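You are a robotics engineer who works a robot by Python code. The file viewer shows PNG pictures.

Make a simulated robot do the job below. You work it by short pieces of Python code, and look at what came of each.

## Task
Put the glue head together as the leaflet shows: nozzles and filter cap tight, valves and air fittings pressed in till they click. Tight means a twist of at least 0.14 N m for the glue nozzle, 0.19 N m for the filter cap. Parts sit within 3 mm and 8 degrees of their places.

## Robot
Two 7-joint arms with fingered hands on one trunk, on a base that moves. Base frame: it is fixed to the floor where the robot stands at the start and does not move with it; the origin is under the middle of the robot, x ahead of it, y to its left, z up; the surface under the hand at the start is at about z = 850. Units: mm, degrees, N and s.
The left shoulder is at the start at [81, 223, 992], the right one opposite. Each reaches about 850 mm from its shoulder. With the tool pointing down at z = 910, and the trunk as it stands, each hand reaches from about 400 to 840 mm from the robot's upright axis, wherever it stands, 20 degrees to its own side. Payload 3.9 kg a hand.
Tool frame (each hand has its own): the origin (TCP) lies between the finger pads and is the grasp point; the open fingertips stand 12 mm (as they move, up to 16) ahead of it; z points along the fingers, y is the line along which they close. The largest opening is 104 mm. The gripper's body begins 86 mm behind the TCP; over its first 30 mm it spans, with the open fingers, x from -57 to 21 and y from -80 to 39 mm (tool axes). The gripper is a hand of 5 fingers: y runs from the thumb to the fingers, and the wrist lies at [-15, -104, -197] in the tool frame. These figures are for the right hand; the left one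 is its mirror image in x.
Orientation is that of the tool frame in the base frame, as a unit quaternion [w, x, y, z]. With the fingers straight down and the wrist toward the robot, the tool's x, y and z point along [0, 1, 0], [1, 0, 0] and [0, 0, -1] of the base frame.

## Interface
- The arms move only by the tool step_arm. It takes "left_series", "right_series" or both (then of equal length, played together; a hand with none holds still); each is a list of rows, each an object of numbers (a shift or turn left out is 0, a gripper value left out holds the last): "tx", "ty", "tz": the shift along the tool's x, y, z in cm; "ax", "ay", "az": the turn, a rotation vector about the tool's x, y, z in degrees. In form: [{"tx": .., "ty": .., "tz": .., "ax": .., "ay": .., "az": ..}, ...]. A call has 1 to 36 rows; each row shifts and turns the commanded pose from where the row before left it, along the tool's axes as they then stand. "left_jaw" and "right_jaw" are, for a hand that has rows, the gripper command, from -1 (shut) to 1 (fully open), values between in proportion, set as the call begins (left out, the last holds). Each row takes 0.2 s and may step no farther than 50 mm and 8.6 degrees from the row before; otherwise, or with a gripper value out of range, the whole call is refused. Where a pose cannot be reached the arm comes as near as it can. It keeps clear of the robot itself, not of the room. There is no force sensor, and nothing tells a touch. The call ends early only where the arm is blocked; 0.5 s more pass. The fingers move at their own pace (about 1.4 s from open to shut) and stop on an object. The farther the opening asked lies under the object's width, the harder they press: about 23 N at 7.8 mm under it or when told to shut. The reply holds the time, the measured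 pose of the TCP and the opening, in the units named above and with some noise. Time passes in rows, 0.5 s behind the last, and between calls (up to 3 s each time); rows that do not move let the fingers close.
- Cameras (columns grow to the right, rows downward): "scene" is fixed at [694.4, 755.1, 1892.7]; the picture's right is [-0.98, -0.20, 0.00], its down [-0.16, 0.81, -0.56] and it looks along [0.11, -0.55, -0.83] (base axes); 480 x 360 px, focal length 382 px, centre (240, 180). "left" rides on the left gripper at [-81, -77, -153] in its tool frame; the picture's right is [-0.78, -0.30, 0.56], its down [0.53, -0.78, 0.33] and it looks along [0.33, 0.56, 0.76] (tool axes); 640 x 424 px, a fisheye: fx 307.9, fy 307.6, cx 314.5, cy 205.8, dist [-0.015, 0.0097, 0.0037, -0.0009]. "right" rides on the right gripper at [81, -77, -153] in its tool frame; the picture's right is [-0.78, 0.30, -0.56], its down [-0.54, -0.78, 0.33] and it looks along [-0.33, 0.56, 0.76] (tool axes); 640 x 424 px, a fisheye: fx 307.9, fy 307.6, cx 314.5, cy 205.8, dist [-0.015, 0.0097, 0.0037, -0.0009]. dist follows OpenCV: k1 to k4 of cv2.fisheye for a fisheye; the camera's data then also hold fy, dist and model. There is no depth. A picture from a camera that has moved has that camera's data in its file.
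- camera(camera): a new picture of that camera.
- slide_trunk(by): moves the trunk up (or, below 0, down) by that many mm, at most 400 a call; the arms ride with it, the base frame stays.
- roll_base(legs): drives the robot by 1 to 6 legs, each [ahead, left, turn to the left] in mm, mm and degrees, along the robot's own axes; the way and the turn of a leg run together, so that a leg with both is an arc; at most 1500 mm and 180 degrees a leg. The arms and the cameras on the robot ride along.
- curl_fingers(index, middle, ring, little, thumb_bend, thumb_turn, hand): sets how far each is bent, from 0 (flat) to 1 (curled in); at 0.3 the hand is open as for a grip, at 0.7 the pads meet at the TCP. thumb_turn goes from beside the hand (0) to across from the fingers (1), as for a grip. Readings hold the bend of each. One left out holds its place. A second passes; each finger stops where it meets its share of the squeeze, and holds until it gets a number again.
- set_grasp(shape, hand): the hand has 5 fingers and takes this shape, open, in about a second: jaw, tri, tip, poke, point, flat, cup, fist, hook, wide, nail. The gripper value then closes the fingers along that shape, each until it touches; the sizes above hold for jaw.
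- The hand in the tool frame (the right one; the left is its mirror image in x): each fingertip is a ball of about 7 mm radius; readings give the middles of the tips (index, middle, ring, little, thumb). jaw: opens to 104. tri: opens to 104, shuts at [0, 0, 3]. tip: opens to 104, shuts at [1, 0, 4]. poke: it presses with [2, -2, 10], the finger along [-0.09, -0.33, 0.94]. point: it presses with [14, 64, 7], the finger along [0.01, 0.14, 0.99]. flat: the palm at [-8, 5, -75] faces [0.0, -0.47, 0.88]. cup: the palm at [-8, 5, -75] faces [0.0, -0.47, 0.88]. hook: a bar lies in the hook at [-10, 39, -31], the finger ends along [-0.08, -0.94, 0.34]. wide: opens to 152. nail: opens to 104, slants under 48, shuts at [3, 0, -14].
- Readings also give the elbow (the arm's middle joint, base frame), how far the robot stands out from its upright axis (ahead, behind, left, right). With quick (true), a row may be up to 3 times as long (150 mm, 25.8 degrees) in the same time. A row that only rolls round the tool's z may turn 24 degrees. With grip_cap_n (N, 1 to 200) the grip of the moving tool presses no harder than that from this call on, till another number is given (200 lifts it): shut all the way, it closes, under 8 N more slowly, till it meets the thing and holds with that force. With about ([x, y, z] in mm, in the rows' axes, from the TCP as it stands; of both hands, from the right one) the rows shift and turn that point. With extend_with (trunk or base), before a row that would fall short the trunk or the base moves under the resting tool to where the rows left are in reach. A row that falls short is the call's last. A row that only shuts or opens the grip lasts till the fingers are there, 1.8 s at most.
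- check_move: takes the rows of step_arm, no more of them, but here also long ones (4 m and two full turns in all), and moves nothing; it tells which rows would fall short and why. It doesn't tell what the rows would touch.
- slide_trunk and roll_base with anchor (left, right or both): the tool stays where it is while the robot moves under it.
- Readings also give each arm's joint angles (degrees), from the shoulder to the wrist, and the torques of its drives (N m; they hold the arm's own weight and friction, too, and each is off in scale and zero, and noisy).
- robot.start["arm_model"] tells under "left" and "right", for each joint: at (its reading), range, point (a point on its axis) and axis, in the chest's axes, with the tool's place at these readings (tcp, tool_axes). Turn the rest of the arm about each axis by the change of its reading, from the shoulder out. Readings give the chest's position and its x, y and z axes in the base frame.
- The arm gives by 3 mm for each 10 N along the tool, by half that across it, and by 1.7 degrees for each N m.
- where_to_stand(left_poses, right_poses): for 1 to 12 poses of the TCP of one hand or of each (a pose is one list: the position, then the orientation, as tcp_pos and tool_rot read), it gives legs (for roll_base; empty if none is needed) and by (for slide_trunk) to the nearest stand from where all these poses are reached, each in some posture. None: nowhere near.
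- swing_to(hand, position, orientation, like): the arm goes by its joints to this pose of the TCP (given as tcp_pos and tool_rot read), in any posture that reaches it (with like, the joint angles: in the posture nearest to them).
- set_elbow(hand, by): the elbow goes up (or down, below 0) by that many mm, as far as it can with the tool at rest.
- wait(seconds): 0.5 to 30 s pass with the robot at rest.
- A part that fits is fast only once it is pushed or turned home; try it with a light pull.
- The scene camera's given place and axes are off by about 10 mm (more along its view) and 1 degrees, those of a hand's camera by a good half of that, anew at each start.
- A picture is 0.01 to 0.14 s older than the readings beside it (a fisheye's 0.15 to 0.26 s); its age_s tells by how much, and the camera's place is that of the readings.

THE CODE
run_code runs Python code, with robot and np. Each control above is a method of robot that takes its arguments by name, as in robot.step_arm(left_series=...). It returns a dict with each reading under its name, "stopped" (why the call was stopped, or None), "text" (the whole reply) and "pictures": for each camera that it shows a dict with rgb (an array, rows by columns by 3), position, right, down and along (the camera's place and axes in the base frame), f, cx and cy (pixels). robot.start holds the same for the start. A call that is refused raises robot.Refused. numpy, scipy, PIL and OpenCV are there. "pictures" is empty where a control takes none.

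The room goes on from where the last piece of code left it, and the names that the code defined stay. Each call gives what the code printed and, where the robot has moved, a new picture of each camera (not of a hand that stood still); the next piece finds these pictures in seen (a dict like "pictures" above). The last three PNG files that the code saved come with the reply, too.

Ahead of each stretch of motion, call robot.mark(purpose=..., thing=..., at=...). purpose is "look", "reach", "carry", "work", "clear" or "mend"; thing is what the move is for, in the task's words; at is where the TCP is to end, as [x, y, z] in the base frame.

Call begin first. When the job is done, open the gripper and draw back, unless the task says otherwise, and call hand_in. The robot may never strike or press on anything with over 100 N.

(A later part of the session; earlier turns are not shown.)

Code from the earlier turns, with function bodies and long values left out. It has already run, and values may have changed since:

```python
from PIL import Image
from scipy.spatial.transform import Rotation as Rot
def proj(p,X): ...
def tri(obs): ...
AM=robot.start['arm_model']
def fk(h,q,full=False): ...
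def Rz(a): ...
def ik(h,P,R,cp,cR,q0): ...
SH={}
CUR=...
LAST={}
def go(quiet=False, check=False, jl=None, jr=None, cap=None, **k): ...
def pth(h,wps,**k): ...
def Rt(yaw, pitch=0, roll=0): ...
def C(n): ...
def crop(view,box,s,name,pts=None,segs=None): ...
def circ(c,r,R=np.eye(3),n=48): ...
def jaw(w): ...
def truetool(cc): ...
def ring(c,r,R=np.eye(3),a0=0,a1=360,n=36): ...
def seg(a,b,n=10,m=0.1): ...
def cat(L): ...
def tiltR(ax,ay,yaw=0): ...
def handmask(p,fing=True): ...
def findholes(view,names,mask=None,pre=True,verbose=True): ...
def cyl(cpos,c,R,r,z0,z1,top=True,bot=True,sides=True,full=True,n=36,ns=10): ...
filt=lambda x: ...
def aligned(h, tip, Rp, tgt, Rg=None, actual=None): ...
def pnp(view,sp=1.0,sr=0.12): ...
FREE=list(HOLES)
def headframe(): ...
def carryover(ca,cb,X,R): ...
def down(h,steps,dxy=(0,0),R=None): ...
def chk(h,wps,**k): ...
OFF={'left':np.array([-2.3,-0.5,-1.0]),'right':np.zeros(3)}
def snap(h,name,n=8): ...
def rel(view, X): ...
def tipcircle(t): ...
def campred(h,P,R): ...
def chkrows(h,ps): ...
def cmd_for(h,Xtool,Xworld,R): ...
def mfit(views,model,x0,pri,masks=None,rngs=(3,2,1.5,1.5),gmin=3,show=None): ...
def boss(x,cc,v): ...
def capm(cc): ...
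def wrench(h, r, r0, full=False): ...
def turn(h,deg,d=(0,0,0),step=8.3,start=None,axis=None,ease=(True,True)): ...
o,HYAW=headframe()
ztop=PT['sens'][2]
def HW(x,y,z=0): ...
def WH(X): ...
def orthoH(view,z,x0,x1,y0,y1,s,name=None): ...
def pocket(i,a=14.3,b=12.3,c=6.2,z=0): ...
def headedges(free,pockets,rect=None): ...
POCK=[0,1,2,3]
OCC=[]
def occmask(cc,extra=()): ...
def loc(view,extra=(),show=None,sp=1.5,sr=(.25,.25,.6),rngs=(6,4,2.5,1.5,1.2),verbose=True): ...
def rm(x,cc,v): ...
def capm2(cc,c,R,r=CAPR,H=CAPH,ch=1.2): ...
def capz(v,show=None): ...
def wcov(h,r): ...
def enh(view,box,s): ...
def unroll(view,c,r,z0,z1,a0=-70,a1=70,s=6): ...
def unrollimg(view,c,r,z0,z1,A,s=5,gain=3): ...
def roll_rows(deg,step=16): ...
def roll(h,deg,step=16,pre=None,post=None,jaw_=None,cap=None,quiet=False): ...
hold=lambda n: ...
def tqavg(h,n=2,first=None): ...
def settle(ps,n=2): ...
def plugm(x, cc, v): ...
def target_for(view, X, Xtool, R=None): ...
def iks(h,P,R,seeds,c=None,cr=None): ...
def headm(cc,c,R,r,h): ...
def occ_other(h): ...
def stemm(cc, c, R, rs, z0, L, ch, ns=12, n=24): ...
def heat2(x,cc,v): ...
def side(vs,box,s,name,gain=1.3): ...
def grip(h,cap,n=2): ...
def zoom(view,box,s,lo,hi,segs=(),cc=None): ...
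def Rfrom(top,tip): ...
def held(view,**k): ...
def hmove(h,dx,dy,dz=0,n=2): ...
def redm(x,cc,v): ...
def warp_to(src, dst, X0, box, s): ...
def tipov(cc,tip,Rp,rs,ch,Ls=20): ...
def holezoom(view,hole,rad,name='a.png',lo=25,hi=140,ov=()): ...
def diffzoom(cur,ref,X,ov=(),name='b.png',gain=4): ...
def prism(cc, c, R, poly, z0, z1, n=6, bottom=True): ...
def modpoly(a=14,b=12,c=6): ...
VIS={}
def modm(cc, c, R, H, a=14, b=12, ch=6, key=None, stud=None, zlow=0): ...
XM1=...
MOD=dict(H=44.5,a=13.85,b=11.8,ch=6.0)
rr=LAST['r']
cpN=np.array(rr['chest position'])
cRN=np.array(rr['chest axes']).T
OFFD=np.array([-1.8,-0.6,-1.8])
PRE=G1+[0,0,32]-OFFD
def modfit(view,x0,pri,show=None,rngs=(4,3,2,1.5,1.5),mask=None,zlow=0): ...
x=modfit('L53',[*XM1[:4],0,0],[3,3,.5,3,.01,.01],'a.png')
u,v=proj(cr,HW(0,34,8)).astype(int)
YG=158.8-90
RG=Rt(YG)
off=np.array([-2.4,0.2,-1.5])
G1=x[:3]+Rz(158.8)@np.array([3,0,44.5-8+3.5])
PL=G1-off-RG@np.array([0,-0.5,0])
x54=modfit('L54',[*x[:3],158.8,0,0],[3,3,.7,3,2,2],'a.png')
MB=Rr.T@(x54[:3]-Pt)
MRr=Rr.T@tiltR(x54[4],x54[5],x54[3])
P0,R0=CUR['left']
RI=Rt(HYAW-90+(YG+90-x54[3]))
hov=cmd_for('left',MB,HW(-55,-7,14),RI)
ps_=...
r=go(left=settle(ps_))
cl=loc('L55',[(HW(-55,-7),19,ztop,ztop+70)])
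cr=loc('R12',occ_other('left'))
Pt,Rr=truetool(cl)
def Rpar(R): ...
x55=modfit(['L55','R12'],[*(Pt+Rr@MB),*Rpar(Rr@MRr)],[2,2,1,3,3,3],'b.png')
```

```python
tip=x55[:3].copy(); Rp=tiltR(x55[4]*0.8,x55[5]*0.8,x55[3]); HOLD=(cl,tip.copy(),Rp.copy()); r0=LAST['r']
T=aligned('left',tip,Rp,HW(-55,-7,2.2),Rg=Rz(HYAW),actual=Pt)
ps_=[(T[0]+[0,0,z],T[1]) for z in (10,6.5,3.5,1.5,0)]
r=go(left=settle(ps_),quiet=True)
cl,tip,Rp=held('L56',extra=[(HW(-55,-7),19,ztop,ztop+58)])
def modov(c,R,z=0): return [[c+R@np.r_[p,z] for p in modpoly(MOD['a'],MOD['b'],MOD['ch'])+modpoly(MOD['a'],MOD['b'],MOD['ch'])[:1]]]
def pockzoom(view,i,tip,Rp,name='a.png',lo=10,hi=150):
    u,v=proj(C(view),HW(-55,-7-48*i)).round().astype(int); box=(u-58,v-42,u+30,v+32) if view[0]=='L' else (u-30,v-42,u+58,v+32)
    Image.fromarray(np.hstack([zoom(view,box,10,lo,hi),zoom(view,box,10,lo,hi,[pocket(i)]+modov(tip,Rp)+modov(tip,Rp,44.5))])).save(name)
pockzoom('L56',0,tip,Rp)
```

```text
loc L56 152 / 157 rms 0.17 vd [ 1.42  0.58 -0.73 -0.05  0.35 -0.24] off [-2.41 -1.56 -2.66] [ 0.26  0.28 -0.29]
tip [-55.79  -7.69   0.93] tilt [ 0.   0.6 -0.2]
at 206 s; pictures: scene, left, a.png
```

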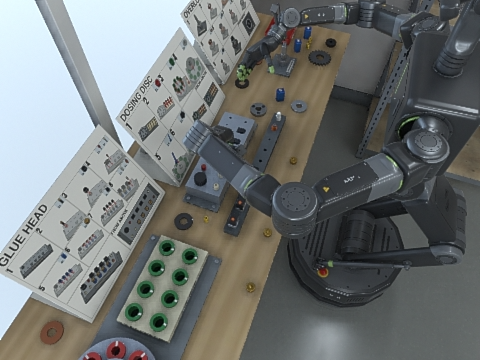

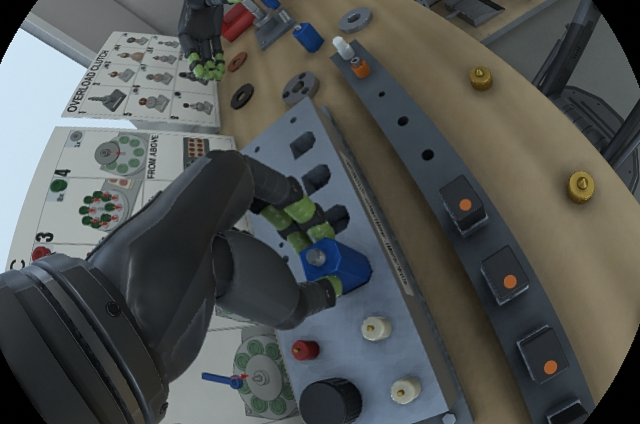

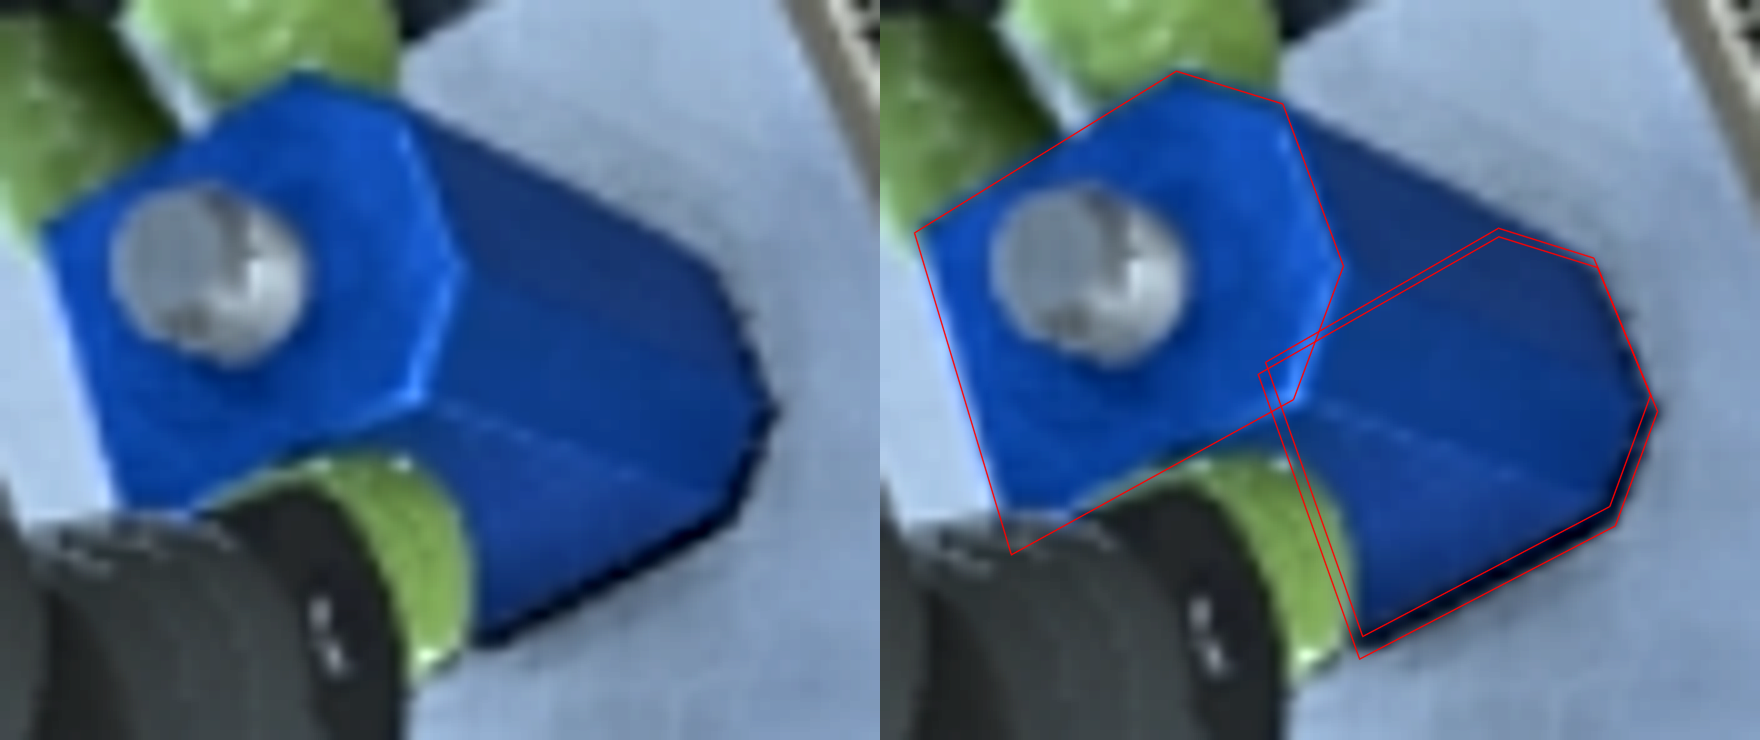

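```python
r0=LAST['r']; d=Rz(HYAW)@np.array([0.7,0.55,0])
r=go(left=settle(down('left',[0,0,1,1,1.2,1.4,1.6],d[:2]))); print(r['left_fingertips'],wrench('left',r,r0))
cl,tip,Rp=held('L57',extra=[(HW(-55,-7),19,ztop,ztop+58)]); pockzoom('L57',0,tip,Rp)
```

```text
left P [872.   67.6 941.2] err [-2.2 -2.5 -2.3] rerr [ 0.3 -0.1 -0.2] w 18.2 q [88.5, 46.6, -91.6, 76.4, 123.6, -69.5, -69.7] tq [15.28, -0.05, 7.11, -0.09, 0.79, 0.33, 0.03] elb [655.1, 341.8, 1165.1]
t 207.4 stopped None chest [314.0, -57.2, 1179.8]
[[-7.1, 16.4, 4.2], [8.4, 15.8, 3.4], [24.6, -4.8, -64.8], [36.7, -6.7, -69.9], [-0.2, -16.3, 2.8]] [-0.25  0.95  0.17 -0.04 -0.06  0.02]
loc L57 156 / 158 rms 0.16 vd [ 0.67  0.89  0.32 -0.01  0.2  -0.1 ] off [-2.59 -1.81 -2.2 ] [ 0.26  0.12 -0.27]
tip [-55.11  -7.4   -4.82] tilt [ 0.   0.5 -0.1]
at 207 s; pictures: scene, left, a.png
```

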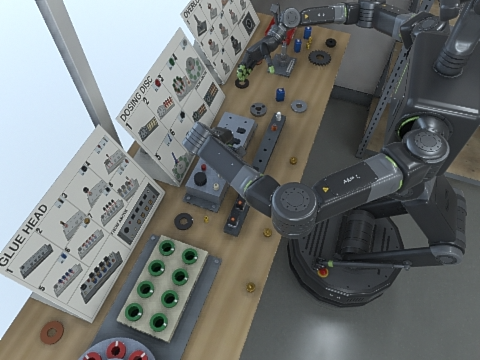

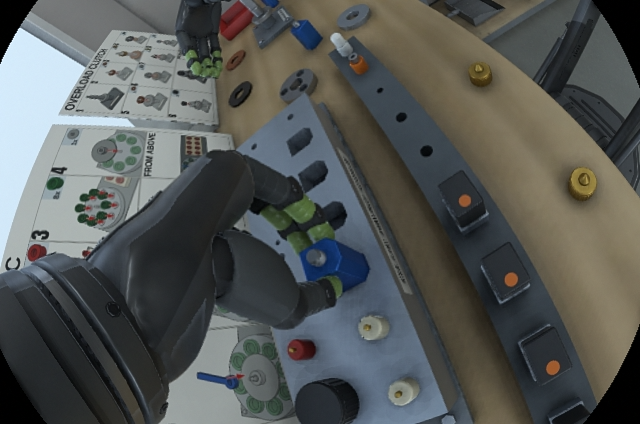

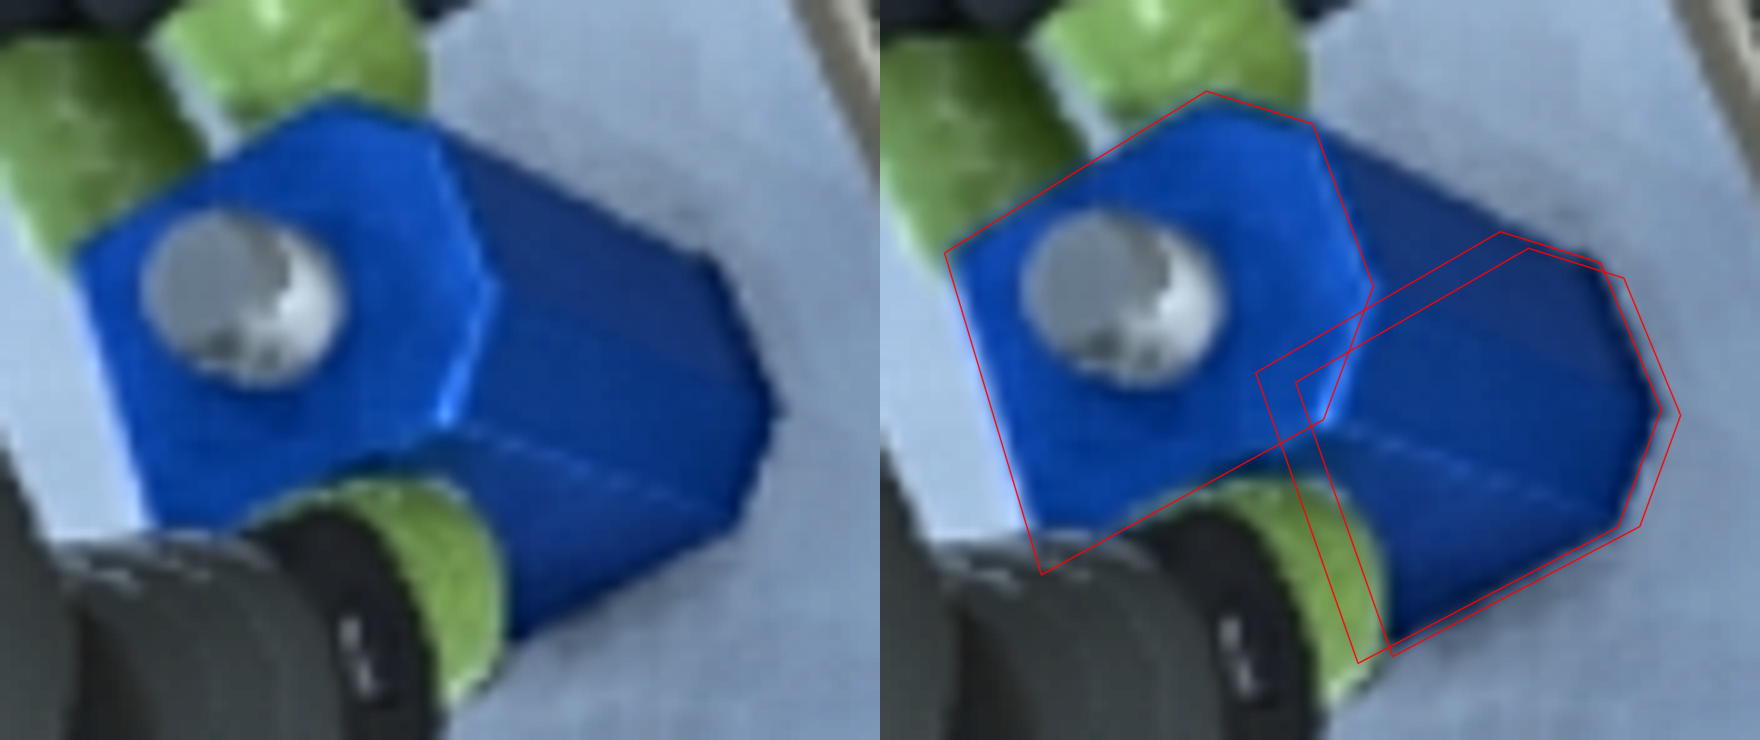

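```python
import inspect
robot.mark(purpose='carry',thing='module 1 into its pocket',at=[872,68,922])
r0=LAST['r']
d=Rz(HYAW)@np.array([0,0.3,0])
r=go(left=settle(down('left',[2,3,3,3,2],dxy=d[:2])))
print(wrench('left',r,r0))
c,tip,Rp=held('L58')
crop('L58',(150,60,500,330),3,'a.png',segs=modov(tip,Rp)+modov(tip,Rp,44.5))
```

```text
left P [871.6  68.3 928.7] err [-2.6 -2.1 -1.8] rerr [ 0.3 -0.1 -0.3] w 18.7 q [87.0, 46.5, -91.5, 76.1, 123.1, -68.6, -70.6] tq [15.41, 1.17, 7.11, -0.12, 0.78, 0.24, 0.05] elb [654.1, 342.0, 1159.0]
t 208.9 stopped None chest [314.1, -57.3, 1179.8]
[ 0.93 -1.68 -0.64  0.18  0.13 -0.11]
loc L58 161 / 163 rms 0.16 vd [-0.19  0.04 -0.25  0.06 -0.03 -0.14] off [-3.04 -1.77 -1.78] [ 0.41 -0.18 -0.27]
tip [-55.38  -6.99 -17.41] tilt [ 0.2  0.2 -0.1]
at 209 s; pictures: scene, left, a.png
```

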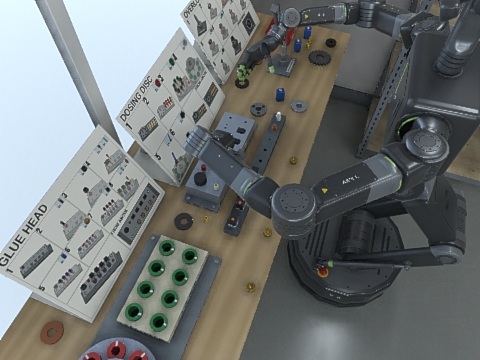

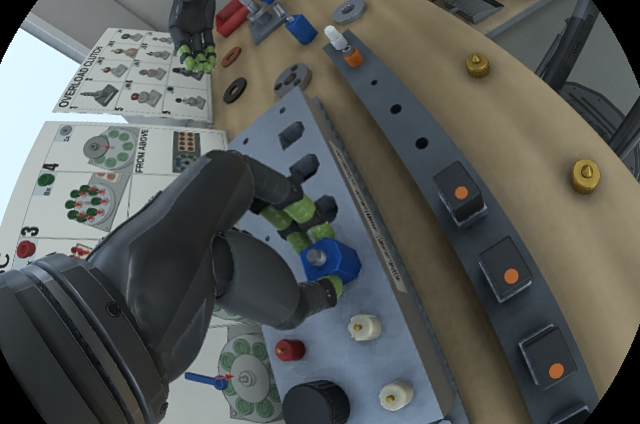

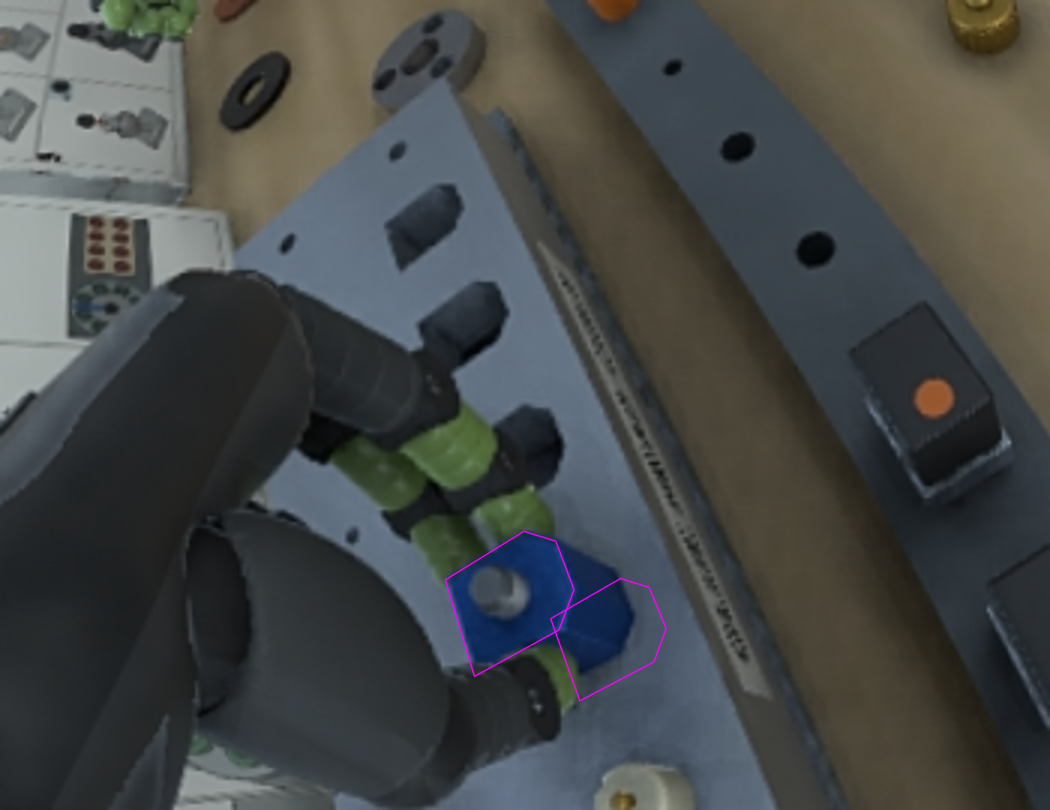

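```python
r0=LAST['r']
r=go(left=settle(down('left',[2,2,1.5,1.5])))
print(wrench('left',r,r0))
c,tip,Rp=held('L59')
x=modfit('L59',list(tip)+Rpar(Rp),[1,1,4,1,.5,.5],show='a.png',zlow=27)
print(WH(x[:3]).round(2),x[3:].round(2))
```

```text
left P [872.4  69.1 925.2] err [-1.8 -1.3  1.7] rerr [ 0.2 -0.1 -0.2] w 18.8 q [86.4, 46.2, -91.3, 75.7, 123.0, -68.3, -71.0] tq [13.57, -0.37, 5.14, -0.41, 0.38, 0.18, -0.01] elb [655.7, 341.1, 1154.3]
t 210.2 stopped None chest [313.4, -57.8, 1180.2]
[-1.44  1.81  5.17 -0.21 -0.25  0.18]
loc L59 159 / 162 rms 0.14 vd [-0.7  -0.26 -0.34  0.01 -0.12 -0.08] off [-2.88 -2.03  0.95] [ 0.34 -0.18 -0.24]
tip [-55.16  -7.27 -21.68] tilt [ 0.2  0.2 -0.1]
[('L59', 56, 57)]
[-55.98  -7.16 -21.12] [-11.61   0.09   0.84]
at 210 s; pictures: scene, left, a.png
```

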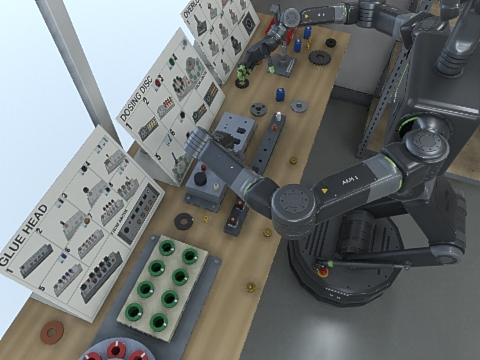

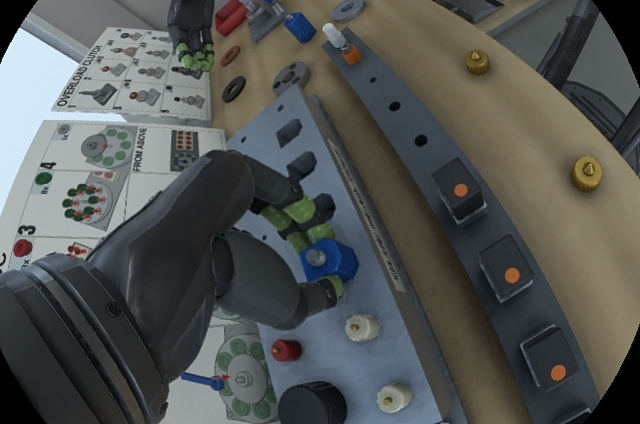

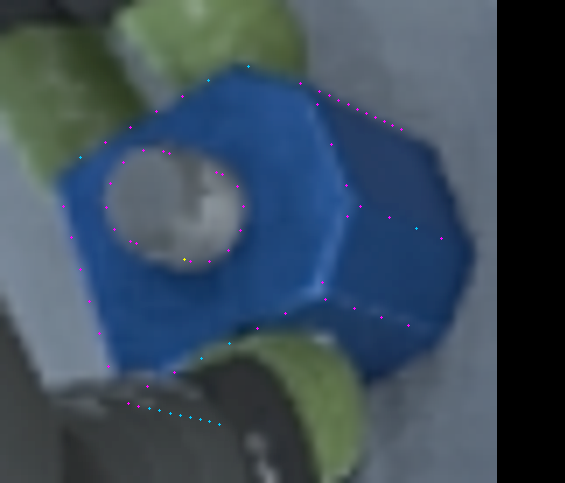

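```python
robot.mark(purpose='work',thing='press module 1 home',at=[872,68,923])
r=go(left=settle(down('left',[1.5,1.2])))
print(wrench('left',r,r0))
c,tip,Rp=held('L60')
x=modfit('L60',list(tip)+Rpar(Rp),[1,1,4,1,.5,.5],show='a.png',zlow=27)
print(WH(x[:3]).round(2),x[3:].round(2))
u,v=proj(C('L60'),HW(-55,-7-48*2)).round().astype(int)
Image.fromarray(np.hstack([zoom('L60',(u-30,v-50,u+40,v+70),8,10,130),zoom('L60',(u-30,v-50,u+40,v+70),8,10,130,[np.array(pocket(i))+[0,0,dz] for i in (1,2,3) for dz in (0,-21.5)])])).save('b.png')
```

```text
left P [872.6  68.8 924.8] err [-1.6 -1.6  4. ] rerr [ 0.3 -0.3 -0.2] w 18.6 q [86.3, 46.2, -91.2, 75.5, 123.0, -68.3, -71.1] tq [11.82, 0.28, 4.17, -0.23, 0.03, 0.07, -0.05] elb [655.5, 338.0, 1156.0]
t 211.1 stopped None chest [312.9, -58.0, 1180.2]
[-0.51  1.12  7.96 -0.14 -0.08  0.1 ]
loc L60 163 / 165 rms 0.16 vd [-1.1   0.13 -0.16  0.02 -0.2  -0.07] off [-2.82 -2.1   3.23] [ 0.28 -0.24 -0.23]
tip [-55.04  -7.36 -22.11] tilt [ 0.1  0.1 -0.1]
[('L60', 52, 55)]
[-55.97  -6.98 -20.69] [-11.28   0.02   0.69]
at 211 s; pictures: scene, a.png, b.png
```

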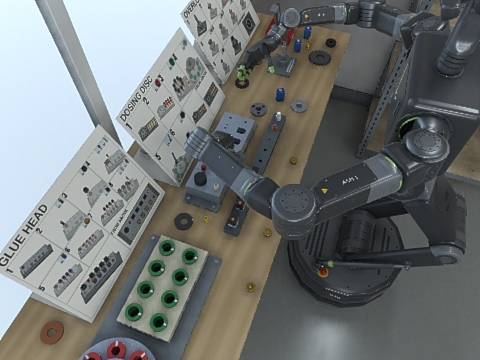

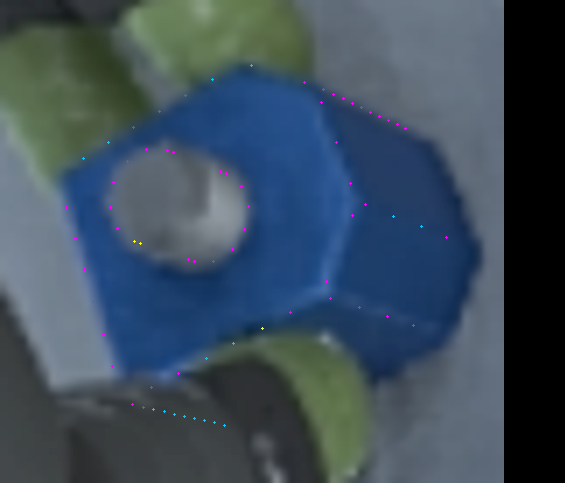

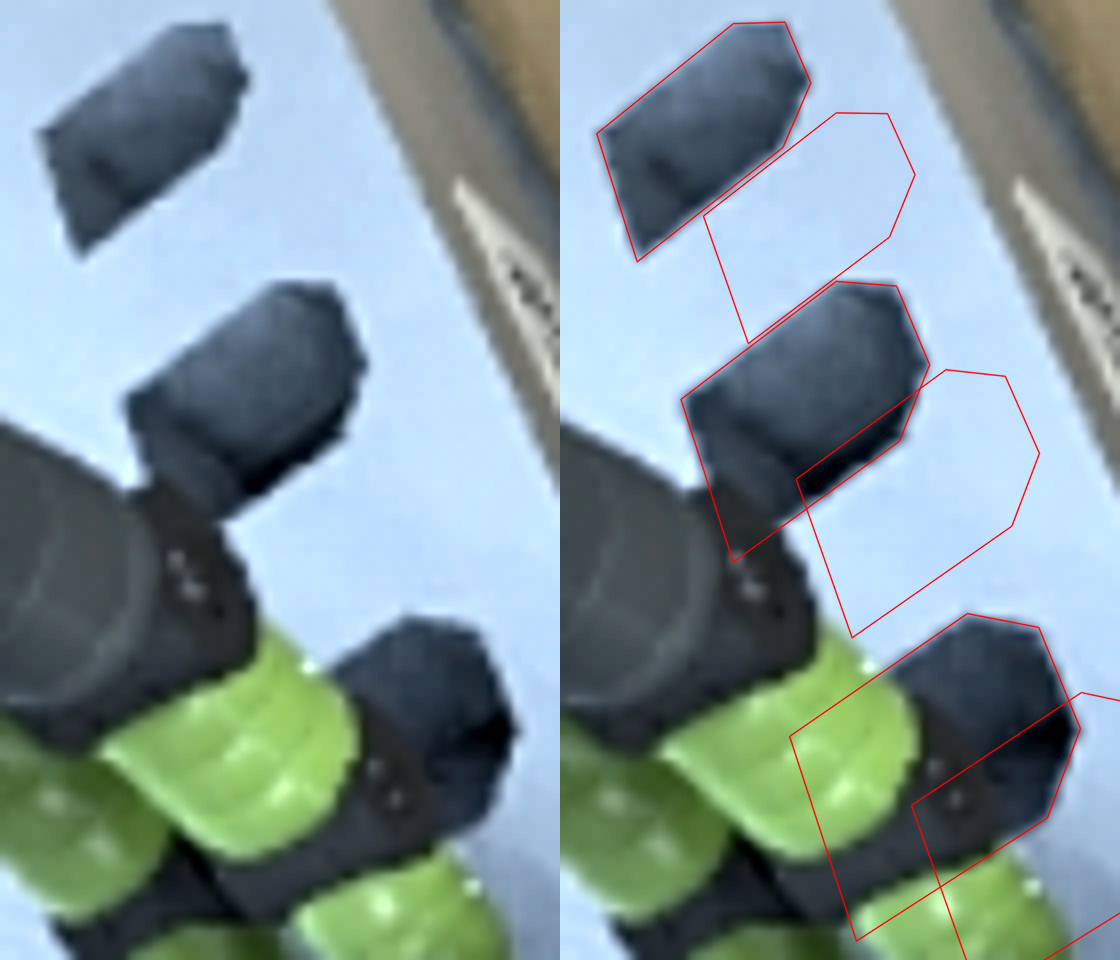

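```python
PL,RL=CUR['left']; PR,RR=CUR['right']
m2=np.array([737.7,-292.4,893.]); m3=np.array([699.7,-582.3,893.]); m4=np.array([667.2,-673.5,893.])
ps=pth('left',[(PL+[0,0,60],RL),(m2+[0,0,110],Rt(-158)),(m2,Rt(-158)),(m2+[0,0,90],Rt(-158)),(HW(-55,-55,75),Rt(HYAW)),(HW(-55,-55,20),Rt(HYAW))])
print(len(ps),chkrows('left',ps))
ps=pth('right',[(m3+[0,0,130],Rt(-73)),(m3,Rt(-73)),(m3+[0,0,130],Rt(-73)),(HW(-55,-103,80),Rt(HYAW)),(HW(-55,-103,20),Rt(HYAW))])
print(len(ps),chkrows('right',ps))
r=LAST['r']; cp=np.array(r['chest position']); cR_=np.array(r['chest axes']).T
print(AM['left']['range'],AM['right']['range'])
def trace(h,ps,q0=None):
    q=np.array(q0 if q0 is not None else LAST['r'][h+'_joint angles']); out=[]
    cp=np.array(LAST['r']['chest position']); cR_=np.array(LAST['r']['chest axes']).T
    for P,R in ps:
        q,e=ik(h,P,R,cp,cR_,q); out.append((q.round().astype(int).tolist(),round(e,1),(cp+cR_@fk(h,q,True)[2][3]).round().astype(int).tolist()))
    return out
for x in trace('left',pth('left',[(PL+[0,0,60],RL),(m2+[0,0,110],Rt(-158)),(m2,Rt(-158)),(m2+[0,0,90],Rt(-158)),(HW(-55,-55,75),Rt(HYAW)),(HW(-55,-55,20),Rt(HYAW))]))[::3]: print(x)
```

```text
39 every row is in reach
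left fingertips at the last pose, as now bent (base frame): [[871.0, 10.0, 918.0], [875.0, 27.0, 919.0], [857.0, 47.0, 987.0], [858.0, 59.0, 992.0], [839.0, 25.0, 919.0]]
36 every row is in reach
right fingertips at the last pose, as now bent (base frame): [[908.0, -28.0, 922.0], [906.0, -45.0, 921.0], [902.0, -62.0, 926.0], [898.0, -76.0, 945.0], [791.0, -13.0, 924.0]]
[[-66.0, 170.0], [-23.0, 147.0], [-147.0, 147.0], [2.0, 144.0], [-164.0, 164.0], [-115.0, 115.0], [-172.0, 172.0]] [[-66.0, 170.0], [-23.0, 147.0], [-147.0, 147.0], [2.0, 144.0], [-164.0, 164.0], [-115.0, 115.0], [-172.0, 172.0]]
([88, 46, -91, 74, 124, -70, -71], np.float64(0.3), [656, 339, 1161])
([92, 38, -90, 76, 125, -75, -69], np.float64(0.0), [680, 298, 1179])
([92, 21, -89, 70, 126, -80, -74], np.float64(0.0), [709, 205, 1182])
([93, -2, -88, 52, 127, -88, -85], np.float64(0.1), [703, 78, 1186])
([89, -21, -90, 27, 124, -95, -100], np.float64(1.0), [658, -23, 1164])
([88, -21, -90, 27, 124, -94, -100], np.float64(1.2), [658, -23, 1160])
([91, -5, -88, 52, 125, -83, -79], np.float64(0.0), [698, 60, 1176])
([93, 11, -91, 72, 121, -67, -56], np.float64(0.0), [712, 150, 1183])
([97, 23, -97, 87, 113, -53, -32], np.float64(0.0), [705, 220, 1202])
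([103, 32, -106, 98, 100, -42, -3], np.float64(0.0), [688, 268, 1232])
([110, 37, -114, 106, 82, -40, 31], np.float64(0.0), [670, 298, 1256])
([113, 41, -117, 110, 68, -49, 59], np.float64(0.0), [657, 318, 1262])
([112, 42, -118, 111, 60, -59, 79], np.float64(0.0), [655, 324, 1257])
at 211 s; pictures: scene
```

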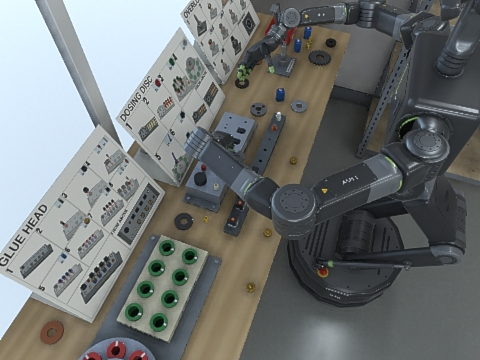

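```python
def last(h,wps,**k):
    ps=pth(h,wps,**k); t=trace(h,ps); out=[]
    for P,R in wps:
        i=int(np.argmin([np.linalg.norm(p-P)+100*Rot.from_matrix(r_.T@R).magnitude() for p,r_ in ps])); out.append(t[i])
    return out
print('left side grip')
for x in last('left',[(PL+[0,0,60],RL),(m2+[0,0,110],Rt(-68)),(m2,Rt(-68)),(m2+[0,0,90],Rt(-68)),(HW(-55,-103,75),Rt(HYAW+90)),(HW(-55,-103,20),Rt(HYAW+90))]): print(x)
print('right front-back m2')
for x in last('right',[(m2+[0,0,150],Rt(-90)),(m2+[0,0,110],Rt(-158)),(m2,Rt(-158)),(m2+[0,0,90],Rt(-158)),(HW(-55,-55,75),Rt(HYAW)),(HW(-55,-55,20),Rt(HYAW))]): print(x)
print('right m3, m4')
for x in last('right',[(m3+[0,0,130],Rt(-73)),(m3,Rt(-73)),(m3+[0,0,130],Rt(-73)),(HW(-55,-103,20),Rt(HYAW)),(m4+[0,0,130],Rt(-95)),(m4,Rt(-95)),(m4+[0,0,130],Rt(-185)),(m4,Rt(-185))]): print(x)
print('right m4 reversed')
for x in last('right',[(m4+[0,0,130],Rt(-5)),(m4,Rt(-5)),(m4+[0,0,130],Rt(-5)),(HW(-55,-151,90),Rt(-100)),(HW(-55,-151,80),Rt(HYAW-180)),(HW(-55,-151,20),Rt(HYAW-180))]): print(x)
```

```text
left side grip
([91, 46, -90, 76, 124, -73, -68], np.float64(0.0), [657, 339, 1175])
([108, 3, -107, 89, 86, -42, 34], np.float64(0.0), [698, 107, 1262])
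([101, 1, -113, 88, 75, -36, 40], np.float64(0.0), [703, 92, 1220])
([107, 3, -108, 90, 84, -41, 37], np.float64(0.0), [698, 104, 1259])
([110, 7, -121, 77, 97, -100, 151], np.float64(0.0), [699, 133, 1269])
([106, 6, -123, 77, 94, -97, 152], np.float64(0.2), [704, 128, 1246])
right front-back m2
([114, 25, -107, 103, -88, 113, -27], np.float64(0.0), [579, -448, 1288])
([109, 20, -115, 78, -57, 110, 22], np.float64(0.0), [600, -426, 1262])
([100, 19, -118, 77, -62, 102, 21], np.float64(0.2), [612, -421, 1216])
([107, 20, -115, 78, -58, 108, 22], np.float64(0.0), [605, -424, 1251])
([106, -13, -111, 71, -107, 70, -87], np.float64(0.0), [634, -239, 1248])
([102, -15, -114, 70, -110, 67, -85], np.float64(0.3), [637, -233, 1225])
right m3, m4
([85, 73, -76, 110, -127, 102, -86], np.float64(0.0), [381, -606, 1169])
([74, 73, -83, 108, -134, 90, -78], np.float64(0.0), [379, -605, 1146])
([85, 73, -76, 110, -127, 102, -86], np.float64(0.0), [381, -606, 1169])
([82, 1, -88, 83, -137, 87, -95], np.float64(0.0), [638, -318, 1123])
([85, 76, -75, 99, -127, 107, -81], np.float64(0.0), [368, -608, 1171])
([73, 74, -81, 94, -131, 94, -69], np.float64(0.0), [370, -607, 1147])
([116, 46, -145, 46, -62, 113, -18], np.float64(0.4), [501, -543, 1261])
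([101, 45, -143, 42, -59, 101, -17], np.float64(0.2), [520, -541, 1200])
right m4 reversed
([28, 95, -25, 100, -95, 53, -170], np.float64(29.5), [273, -609, 1206])
([-2, 92, -13, 96, -100, 36, -170], np.float64(26.1), [286, -611, 1184])
([28, 95, -25, 100, -95, 53, -170], np.float64(29.5), [273, -609, 1206])
([102, -21, -109, 40, -84, 113, -29], np.float64(14.0), [629, -196, 1224])
([96, -21, -115, 15, -43, 113, 36], np.float64(26.7), [632, -197, 1194])
([87, -21, -90, 12, -71, 111, 38], np.float64(25.5), [631, -195, 1154])
at 211 s; pictures: none, as the robot has not moved
```

```python
for yw in (-175,-185,-195):
    ps=pth('right',[(HW(-55,-103,90),Rt(HYAW)),(m4+[0,0,120],Rt(yw)),(m4,Rt(yw)),(m4+[0,0,120],Rt(yw))])
    print(yw,chkrows('right',ps).split('right fingertips')[0])
ps=pth('right',[(m2+[0,0,150],Rt(-90)),(m2+[0,0,90],Rt(-158)),(m2,Rt(-158)),(m2+[0,0,90],Rt(-158)),(HW(-55,-55,75),Rt(HYAW)),(HW(-55,-55,20),Rt(HYAW))])
print(chkrows('right',ps).split('right fingertips')[0])
snap('right','R13'); snap('scene','S13')
crop('S13',(220,0,400,170),6,'a.png',pts=[m2,m3,m4])
Image.fromarray(SH['R13']['rgb']).resize((1280,848),Image.BICUBIC).save('b.png')
print([k for k in SH if k[0]=='R'])
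```

```text
-175 every row is in reach

-185 every row is in reach

-195 right hand would fall short: row 16, 17, 18, 19, 20, 21, 22, 23, 24, 25, 26, 27, 28, 29, 30, 31, 32, 33, 34, 35, 36 (row 16: joint 7 at its end (1 is at the shoulder); short by 6.0 mm and 2.0 degrees; another posture of the arm reaches the last pose; with extend_with the robot looks for a place from which the rows are in reach)

every row is in reach

['R0', 'R1', 'R2', 'R3', 'R4', 'R5', 'R6', 'R7', 'R8', 'R9', 'R10', 'R11', 'R12', 'R13']
at 211 s; pictures: scene, a.png, b.png
```

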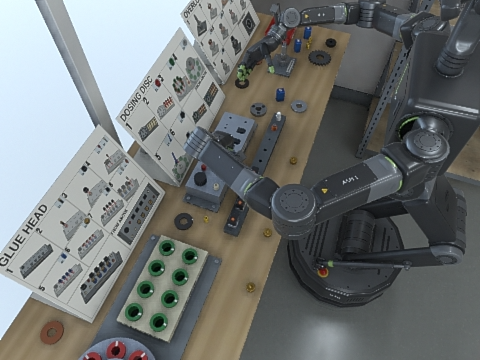

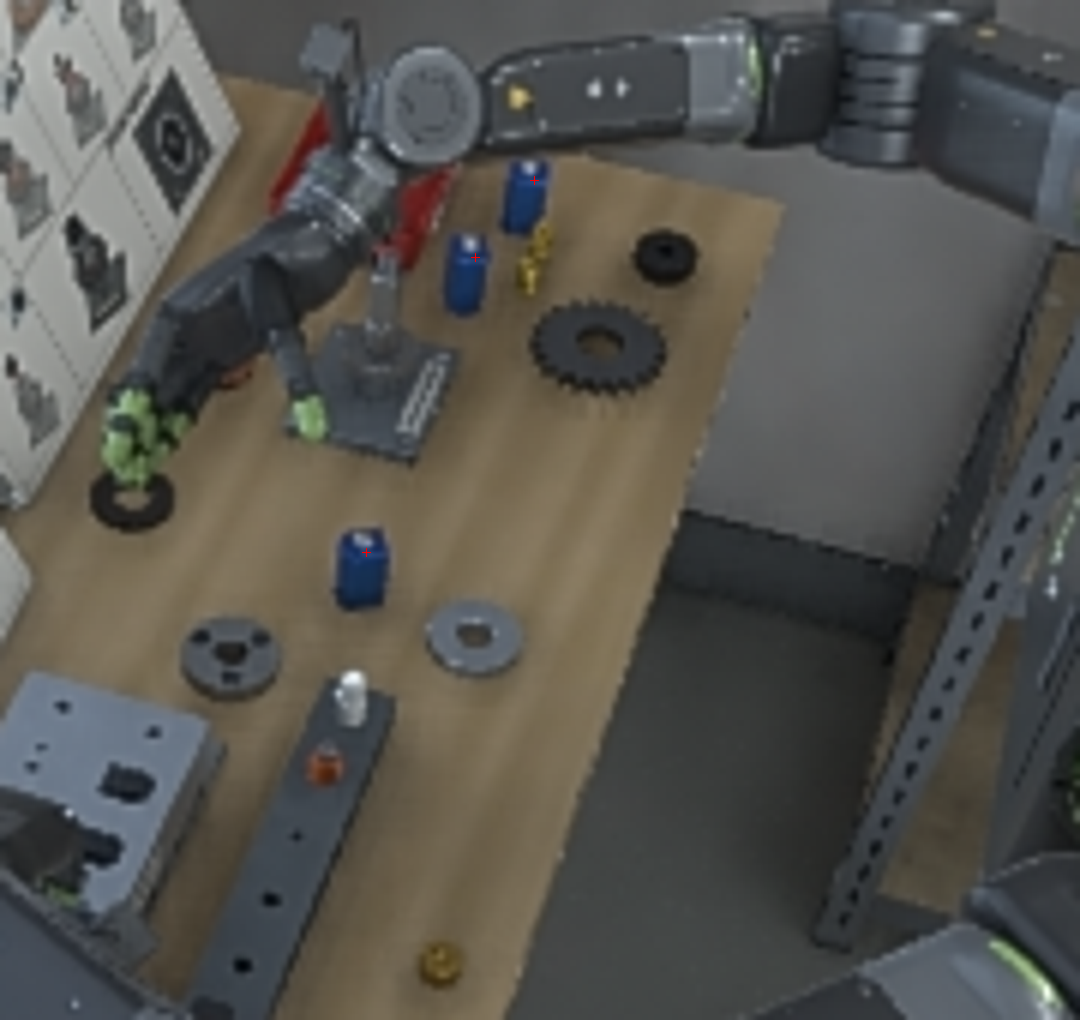

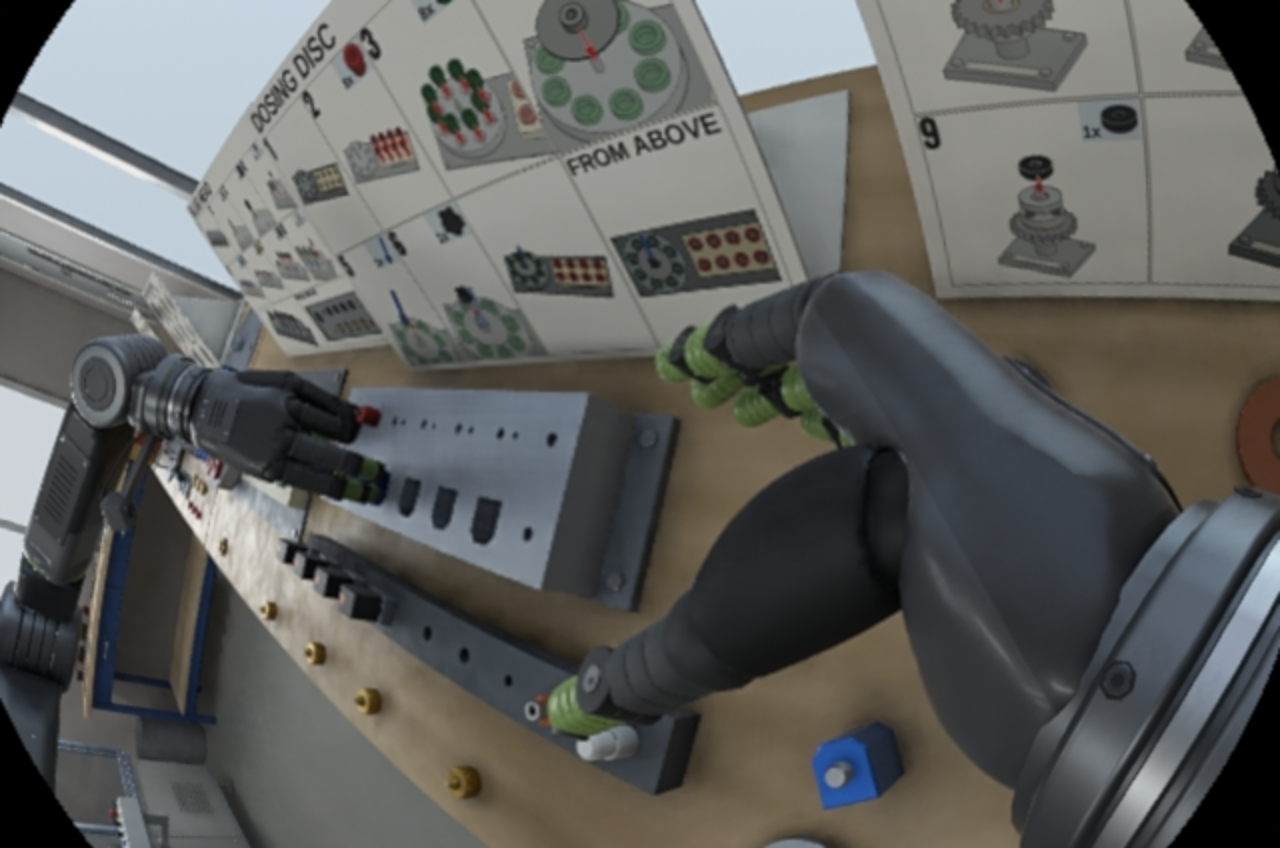

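```python
robot.mark(purpose='clear',thing='module 1',at=[872,68,985])
P,R=CUR['left']
go(left=[(P+[0,0,2.5],R),(P+[0,0,4.5],R),(P+[0,0,5],R)],jl=jaw(31),quiet=True)
POCK.remove(0); OCC.append((HW(-55,-7),18,ztop,ztop+33))
r=robot.set_grasp(shape='tri',hand='right'); LAST['r']=r
n4=np.array([728.7,426.5,865.])
robot.mark(purpose='reach',thing='module 2 (right hand); left hand on toward a nozzle',at=[738,-292,945])
P,R=CUR['left']
pl=pth('left',[(P+[0,0,30],R),(P+[0,0,70],R),(np.array([800,250,1010.]),Rt(-10)),(n4+[0,0,95],Rt(80))],v=22,w=8.2,blend=15)
pr=pth('right',[(np.array([790,-280,1010.]),Rt(-60,0,25)),(m2+[0,0,85],Rt(-135)),(m2+[0,0,48],Rt(-158))],v=22,w=8.0)
print(len(pl),len(pr))
print(chkrows('left',pl).split('left fingertips')[0]); print(chkrows('right',pr).split('right fingertips')[0])
for (P_,R_) in pr[::3]: print(P_.round(),(P_+R_@np.array([-15,-104,-197])).round(),(P_+R_@np.array([81,-77,-153])).round(),min((P_+R_@np.array([x,y,z]))[2] for x in(-58,24) for y in (-68,74) for z in (-129,11)).round())
```

```text
27 23
every row is in reach

every row is in reach

[ 825. -261.  992.] [ 737. -442. 1088.] [ 792. -368. 1145.] 913.0
[ 812. -268.  999.] [ 685. -382. 1142.] [ 763. -313. 1176.] 927.0
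[ 800. -275. 1005.] [ 657. -303. 1175.] [ 753. -252. 1188.] 952.0
[ 786. -281. 1007.] [ 661. -228. 1184.] [ 768. -208. 1181.] 973.0
[ 770. -285.  998.] [ 699. -196. 1190.] [ 804. -218. 1172.] 967.0
[ 755. -288.  988.] [ 748. -188. 1188.] [ 834. -248. 1155.] 965.0
[ 740. -292.  976.] [ 799. -206. 1174.] [ 850. -292. 1130.] 965.0
[ 738. -292.  945.] [ 826. -235. 1142.] [ 842. -334. 1098.] 934.0
at 213 s; pictures: scene, left
```

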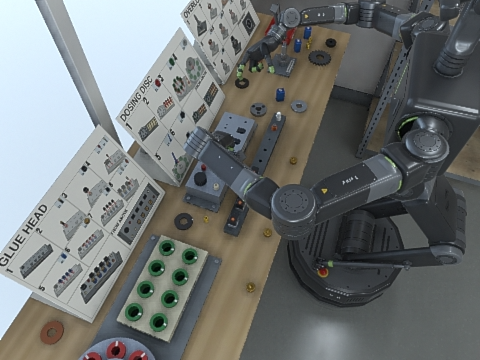

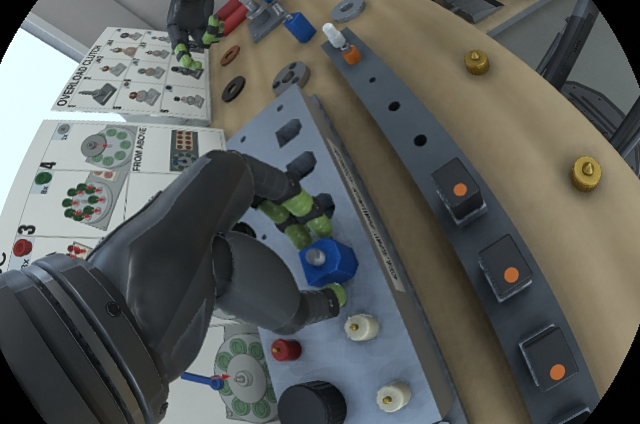

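```python
r=go(left=settle(pl),right=settle(pr),jl=jaw(46),jr=jaw(48))
snap('right','R14'); snap('left','L61')
x=modfit('R14',[737.7,-292.4,851,-158,0,0],[6,6,1,8,.3,.3],show='a.png',rngs=(8,6,4,3,2,1.5))
print(x.round(2))
```

```text
left P [725.4 424.9 957.4] err [-3.3 -1.6 -2.6] rerr [ 0.2  0.2 -0.1] w 43.2 q [98.5, 93.6, -100.6, 120.2, 53.6, -102.4, 112.5] tq [4.69, -2.07, 6.47, -0.29, -0.71, -0.18, 0.03] elb [434.8, 482.2, 1172.9]
right P [ 736.  -293.4  942.7] err [-1.7 -1.   1.7] rerr [-0.3  0.1  0.2] w 47.7 q [103.7, 20.5, -116.3, 79.0, -60.7, 105.5, 22.0] tq [15.14, -1.22, 6.14, -2.38, 0.05, 0.61, 0.02] elb [608.4, -426.6, 1234.1]
t 219.8 stopped None chest [312.7, -55.7, 1180.7]
[('R14', 77, 82)]
[ 735.6  -295.29  852.09 -159.16   -0.25   -0.13]
at 220 s; pictures: scene, right, left, a.png
```

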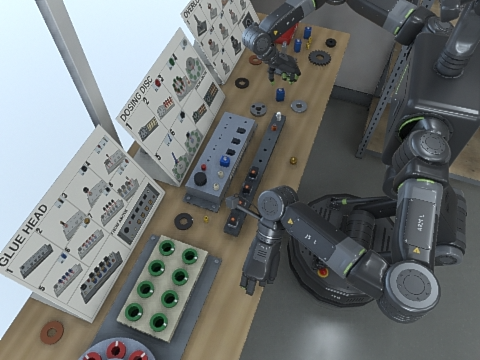

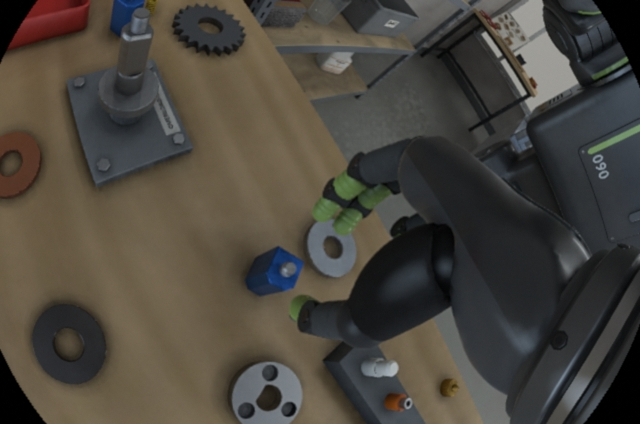

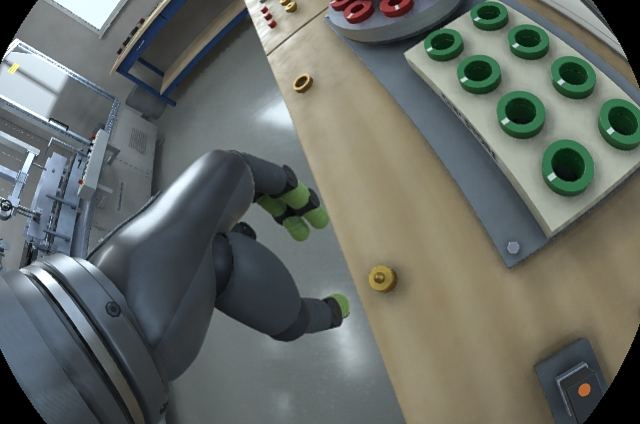

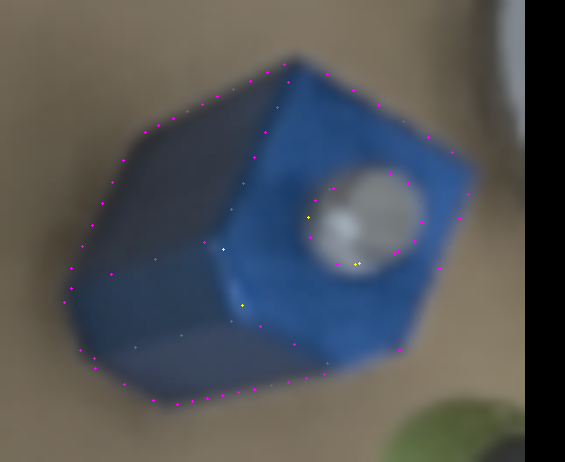

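```python
print(r['right_fingertips'])
Rg=Rt(-159.2); top=np.array([x[0],x[1],x[2]+44.5])
Pg=target_for('R14',top,[0,0,-2.6],Rg); print(Pg,CUR['right'][0])
robot.mark(purpose='reach',thing='module 2',at=Pg.round().tolist())
r=go(right=settle(pth('right',[(Pg+[0,0,25],Rg),(Pg,Rg)],v=14,blend=8)))
snap('right','R15'); 
x2=modfit('R15',x,[3,3,1,3,.3,.3],show='a.png'); print(x2.round(2))
Pt,Rr=truetool(C('R15')); print('top in tool',(Rr.T@(x2[:3]+[0,0,44.5]-Pt)).round(2), 'yaw',np.degrees(np.arctan2(Rr[1,1],Rr[0,1])))
```

```text
[[8.3, 31.4, 2.8], [-9.4, 30.7, 3.4], [-24.6, -6.3, -55.9], [-36.3, -7.7, -62.0], [-0.7, -32.0, 3.0]]
[ 736.89279641 -294.64695564  892.48911922] [ 737.7 -292.4  941. ]
right P [ 734.8 -295.9  893. ] err [-2.1 -1.3  0.5] rerr [-0.3  0.2  0.2] w 47.7 q [98.6, 20.0, -117.7, 77.3, -63.5, 101.4, 21.8] tq [15.96, -0.62, 5.96, -1.82, 0.0, 0.53, -0.1] elb [615.2, -425.6, 1205.4]
t 221.3 stopped None chest [312.6, -55.6, 1180.7]
[('R15', 79, 82)]
[ 736.03 -295.    851.66 -158.7    -0.01   -0.26]
top in tool [-0.22 -1.19 -3.58] yaw -158.88572927325012
at 221 s; pictures: scene, right, a.png
```

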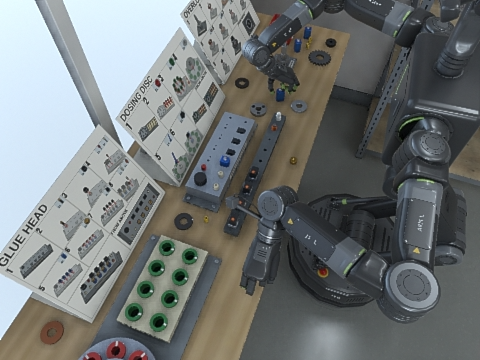

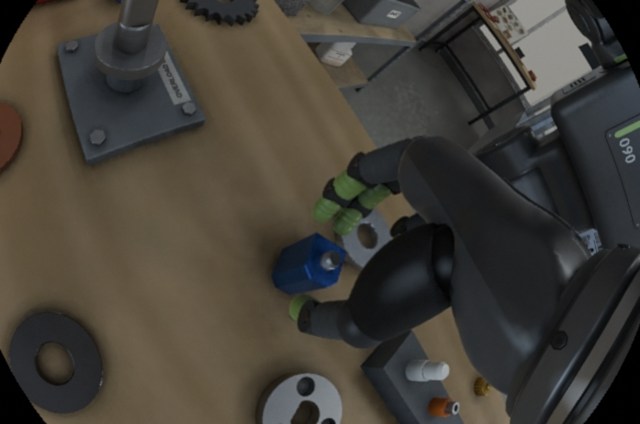

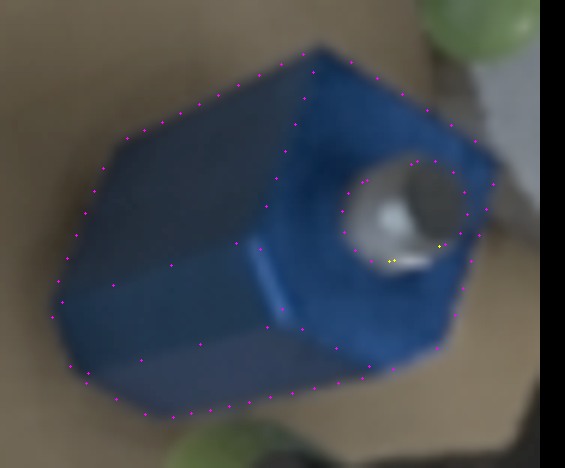

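```python
r=grip('right',16)
snap('right','R16')
x3=modfit('R16',x2,[2,2,1,3,2,2],show='a.png'); print(x3.round(2))
Pt,Rr=truetool(C('R16')); Rp=tiltR(x3[4],x3[5],x3[3]); Xt=Rr.T@(x3[:3]-Pt); print('bottom in tool',Xt.round(2),'rot',Rot.from_matrix(Rr.T@Rp@Rt(0)).as_rotvec(degrees=True).round(2))
HOLD=(C('R16'),x3[:3].copy(),Rp)
```

```text
tips [9.1, 16.7, 4.7] [-9.2, 15.6, 4.1] [0.7, -19.9, 3.0] w 21.6 (array([ 0.96, -0.7 ]), 19.21, 3.93)
[('R16', 57, 63)]
[ 736.28 -294.71  851.61 -159.54    0.36   -1.48]
bottom in tool [-0.64 -1.69 41.36] rot [1.77 0.03 0.65]
at 224 s; pictures: scene, right, a.png
```

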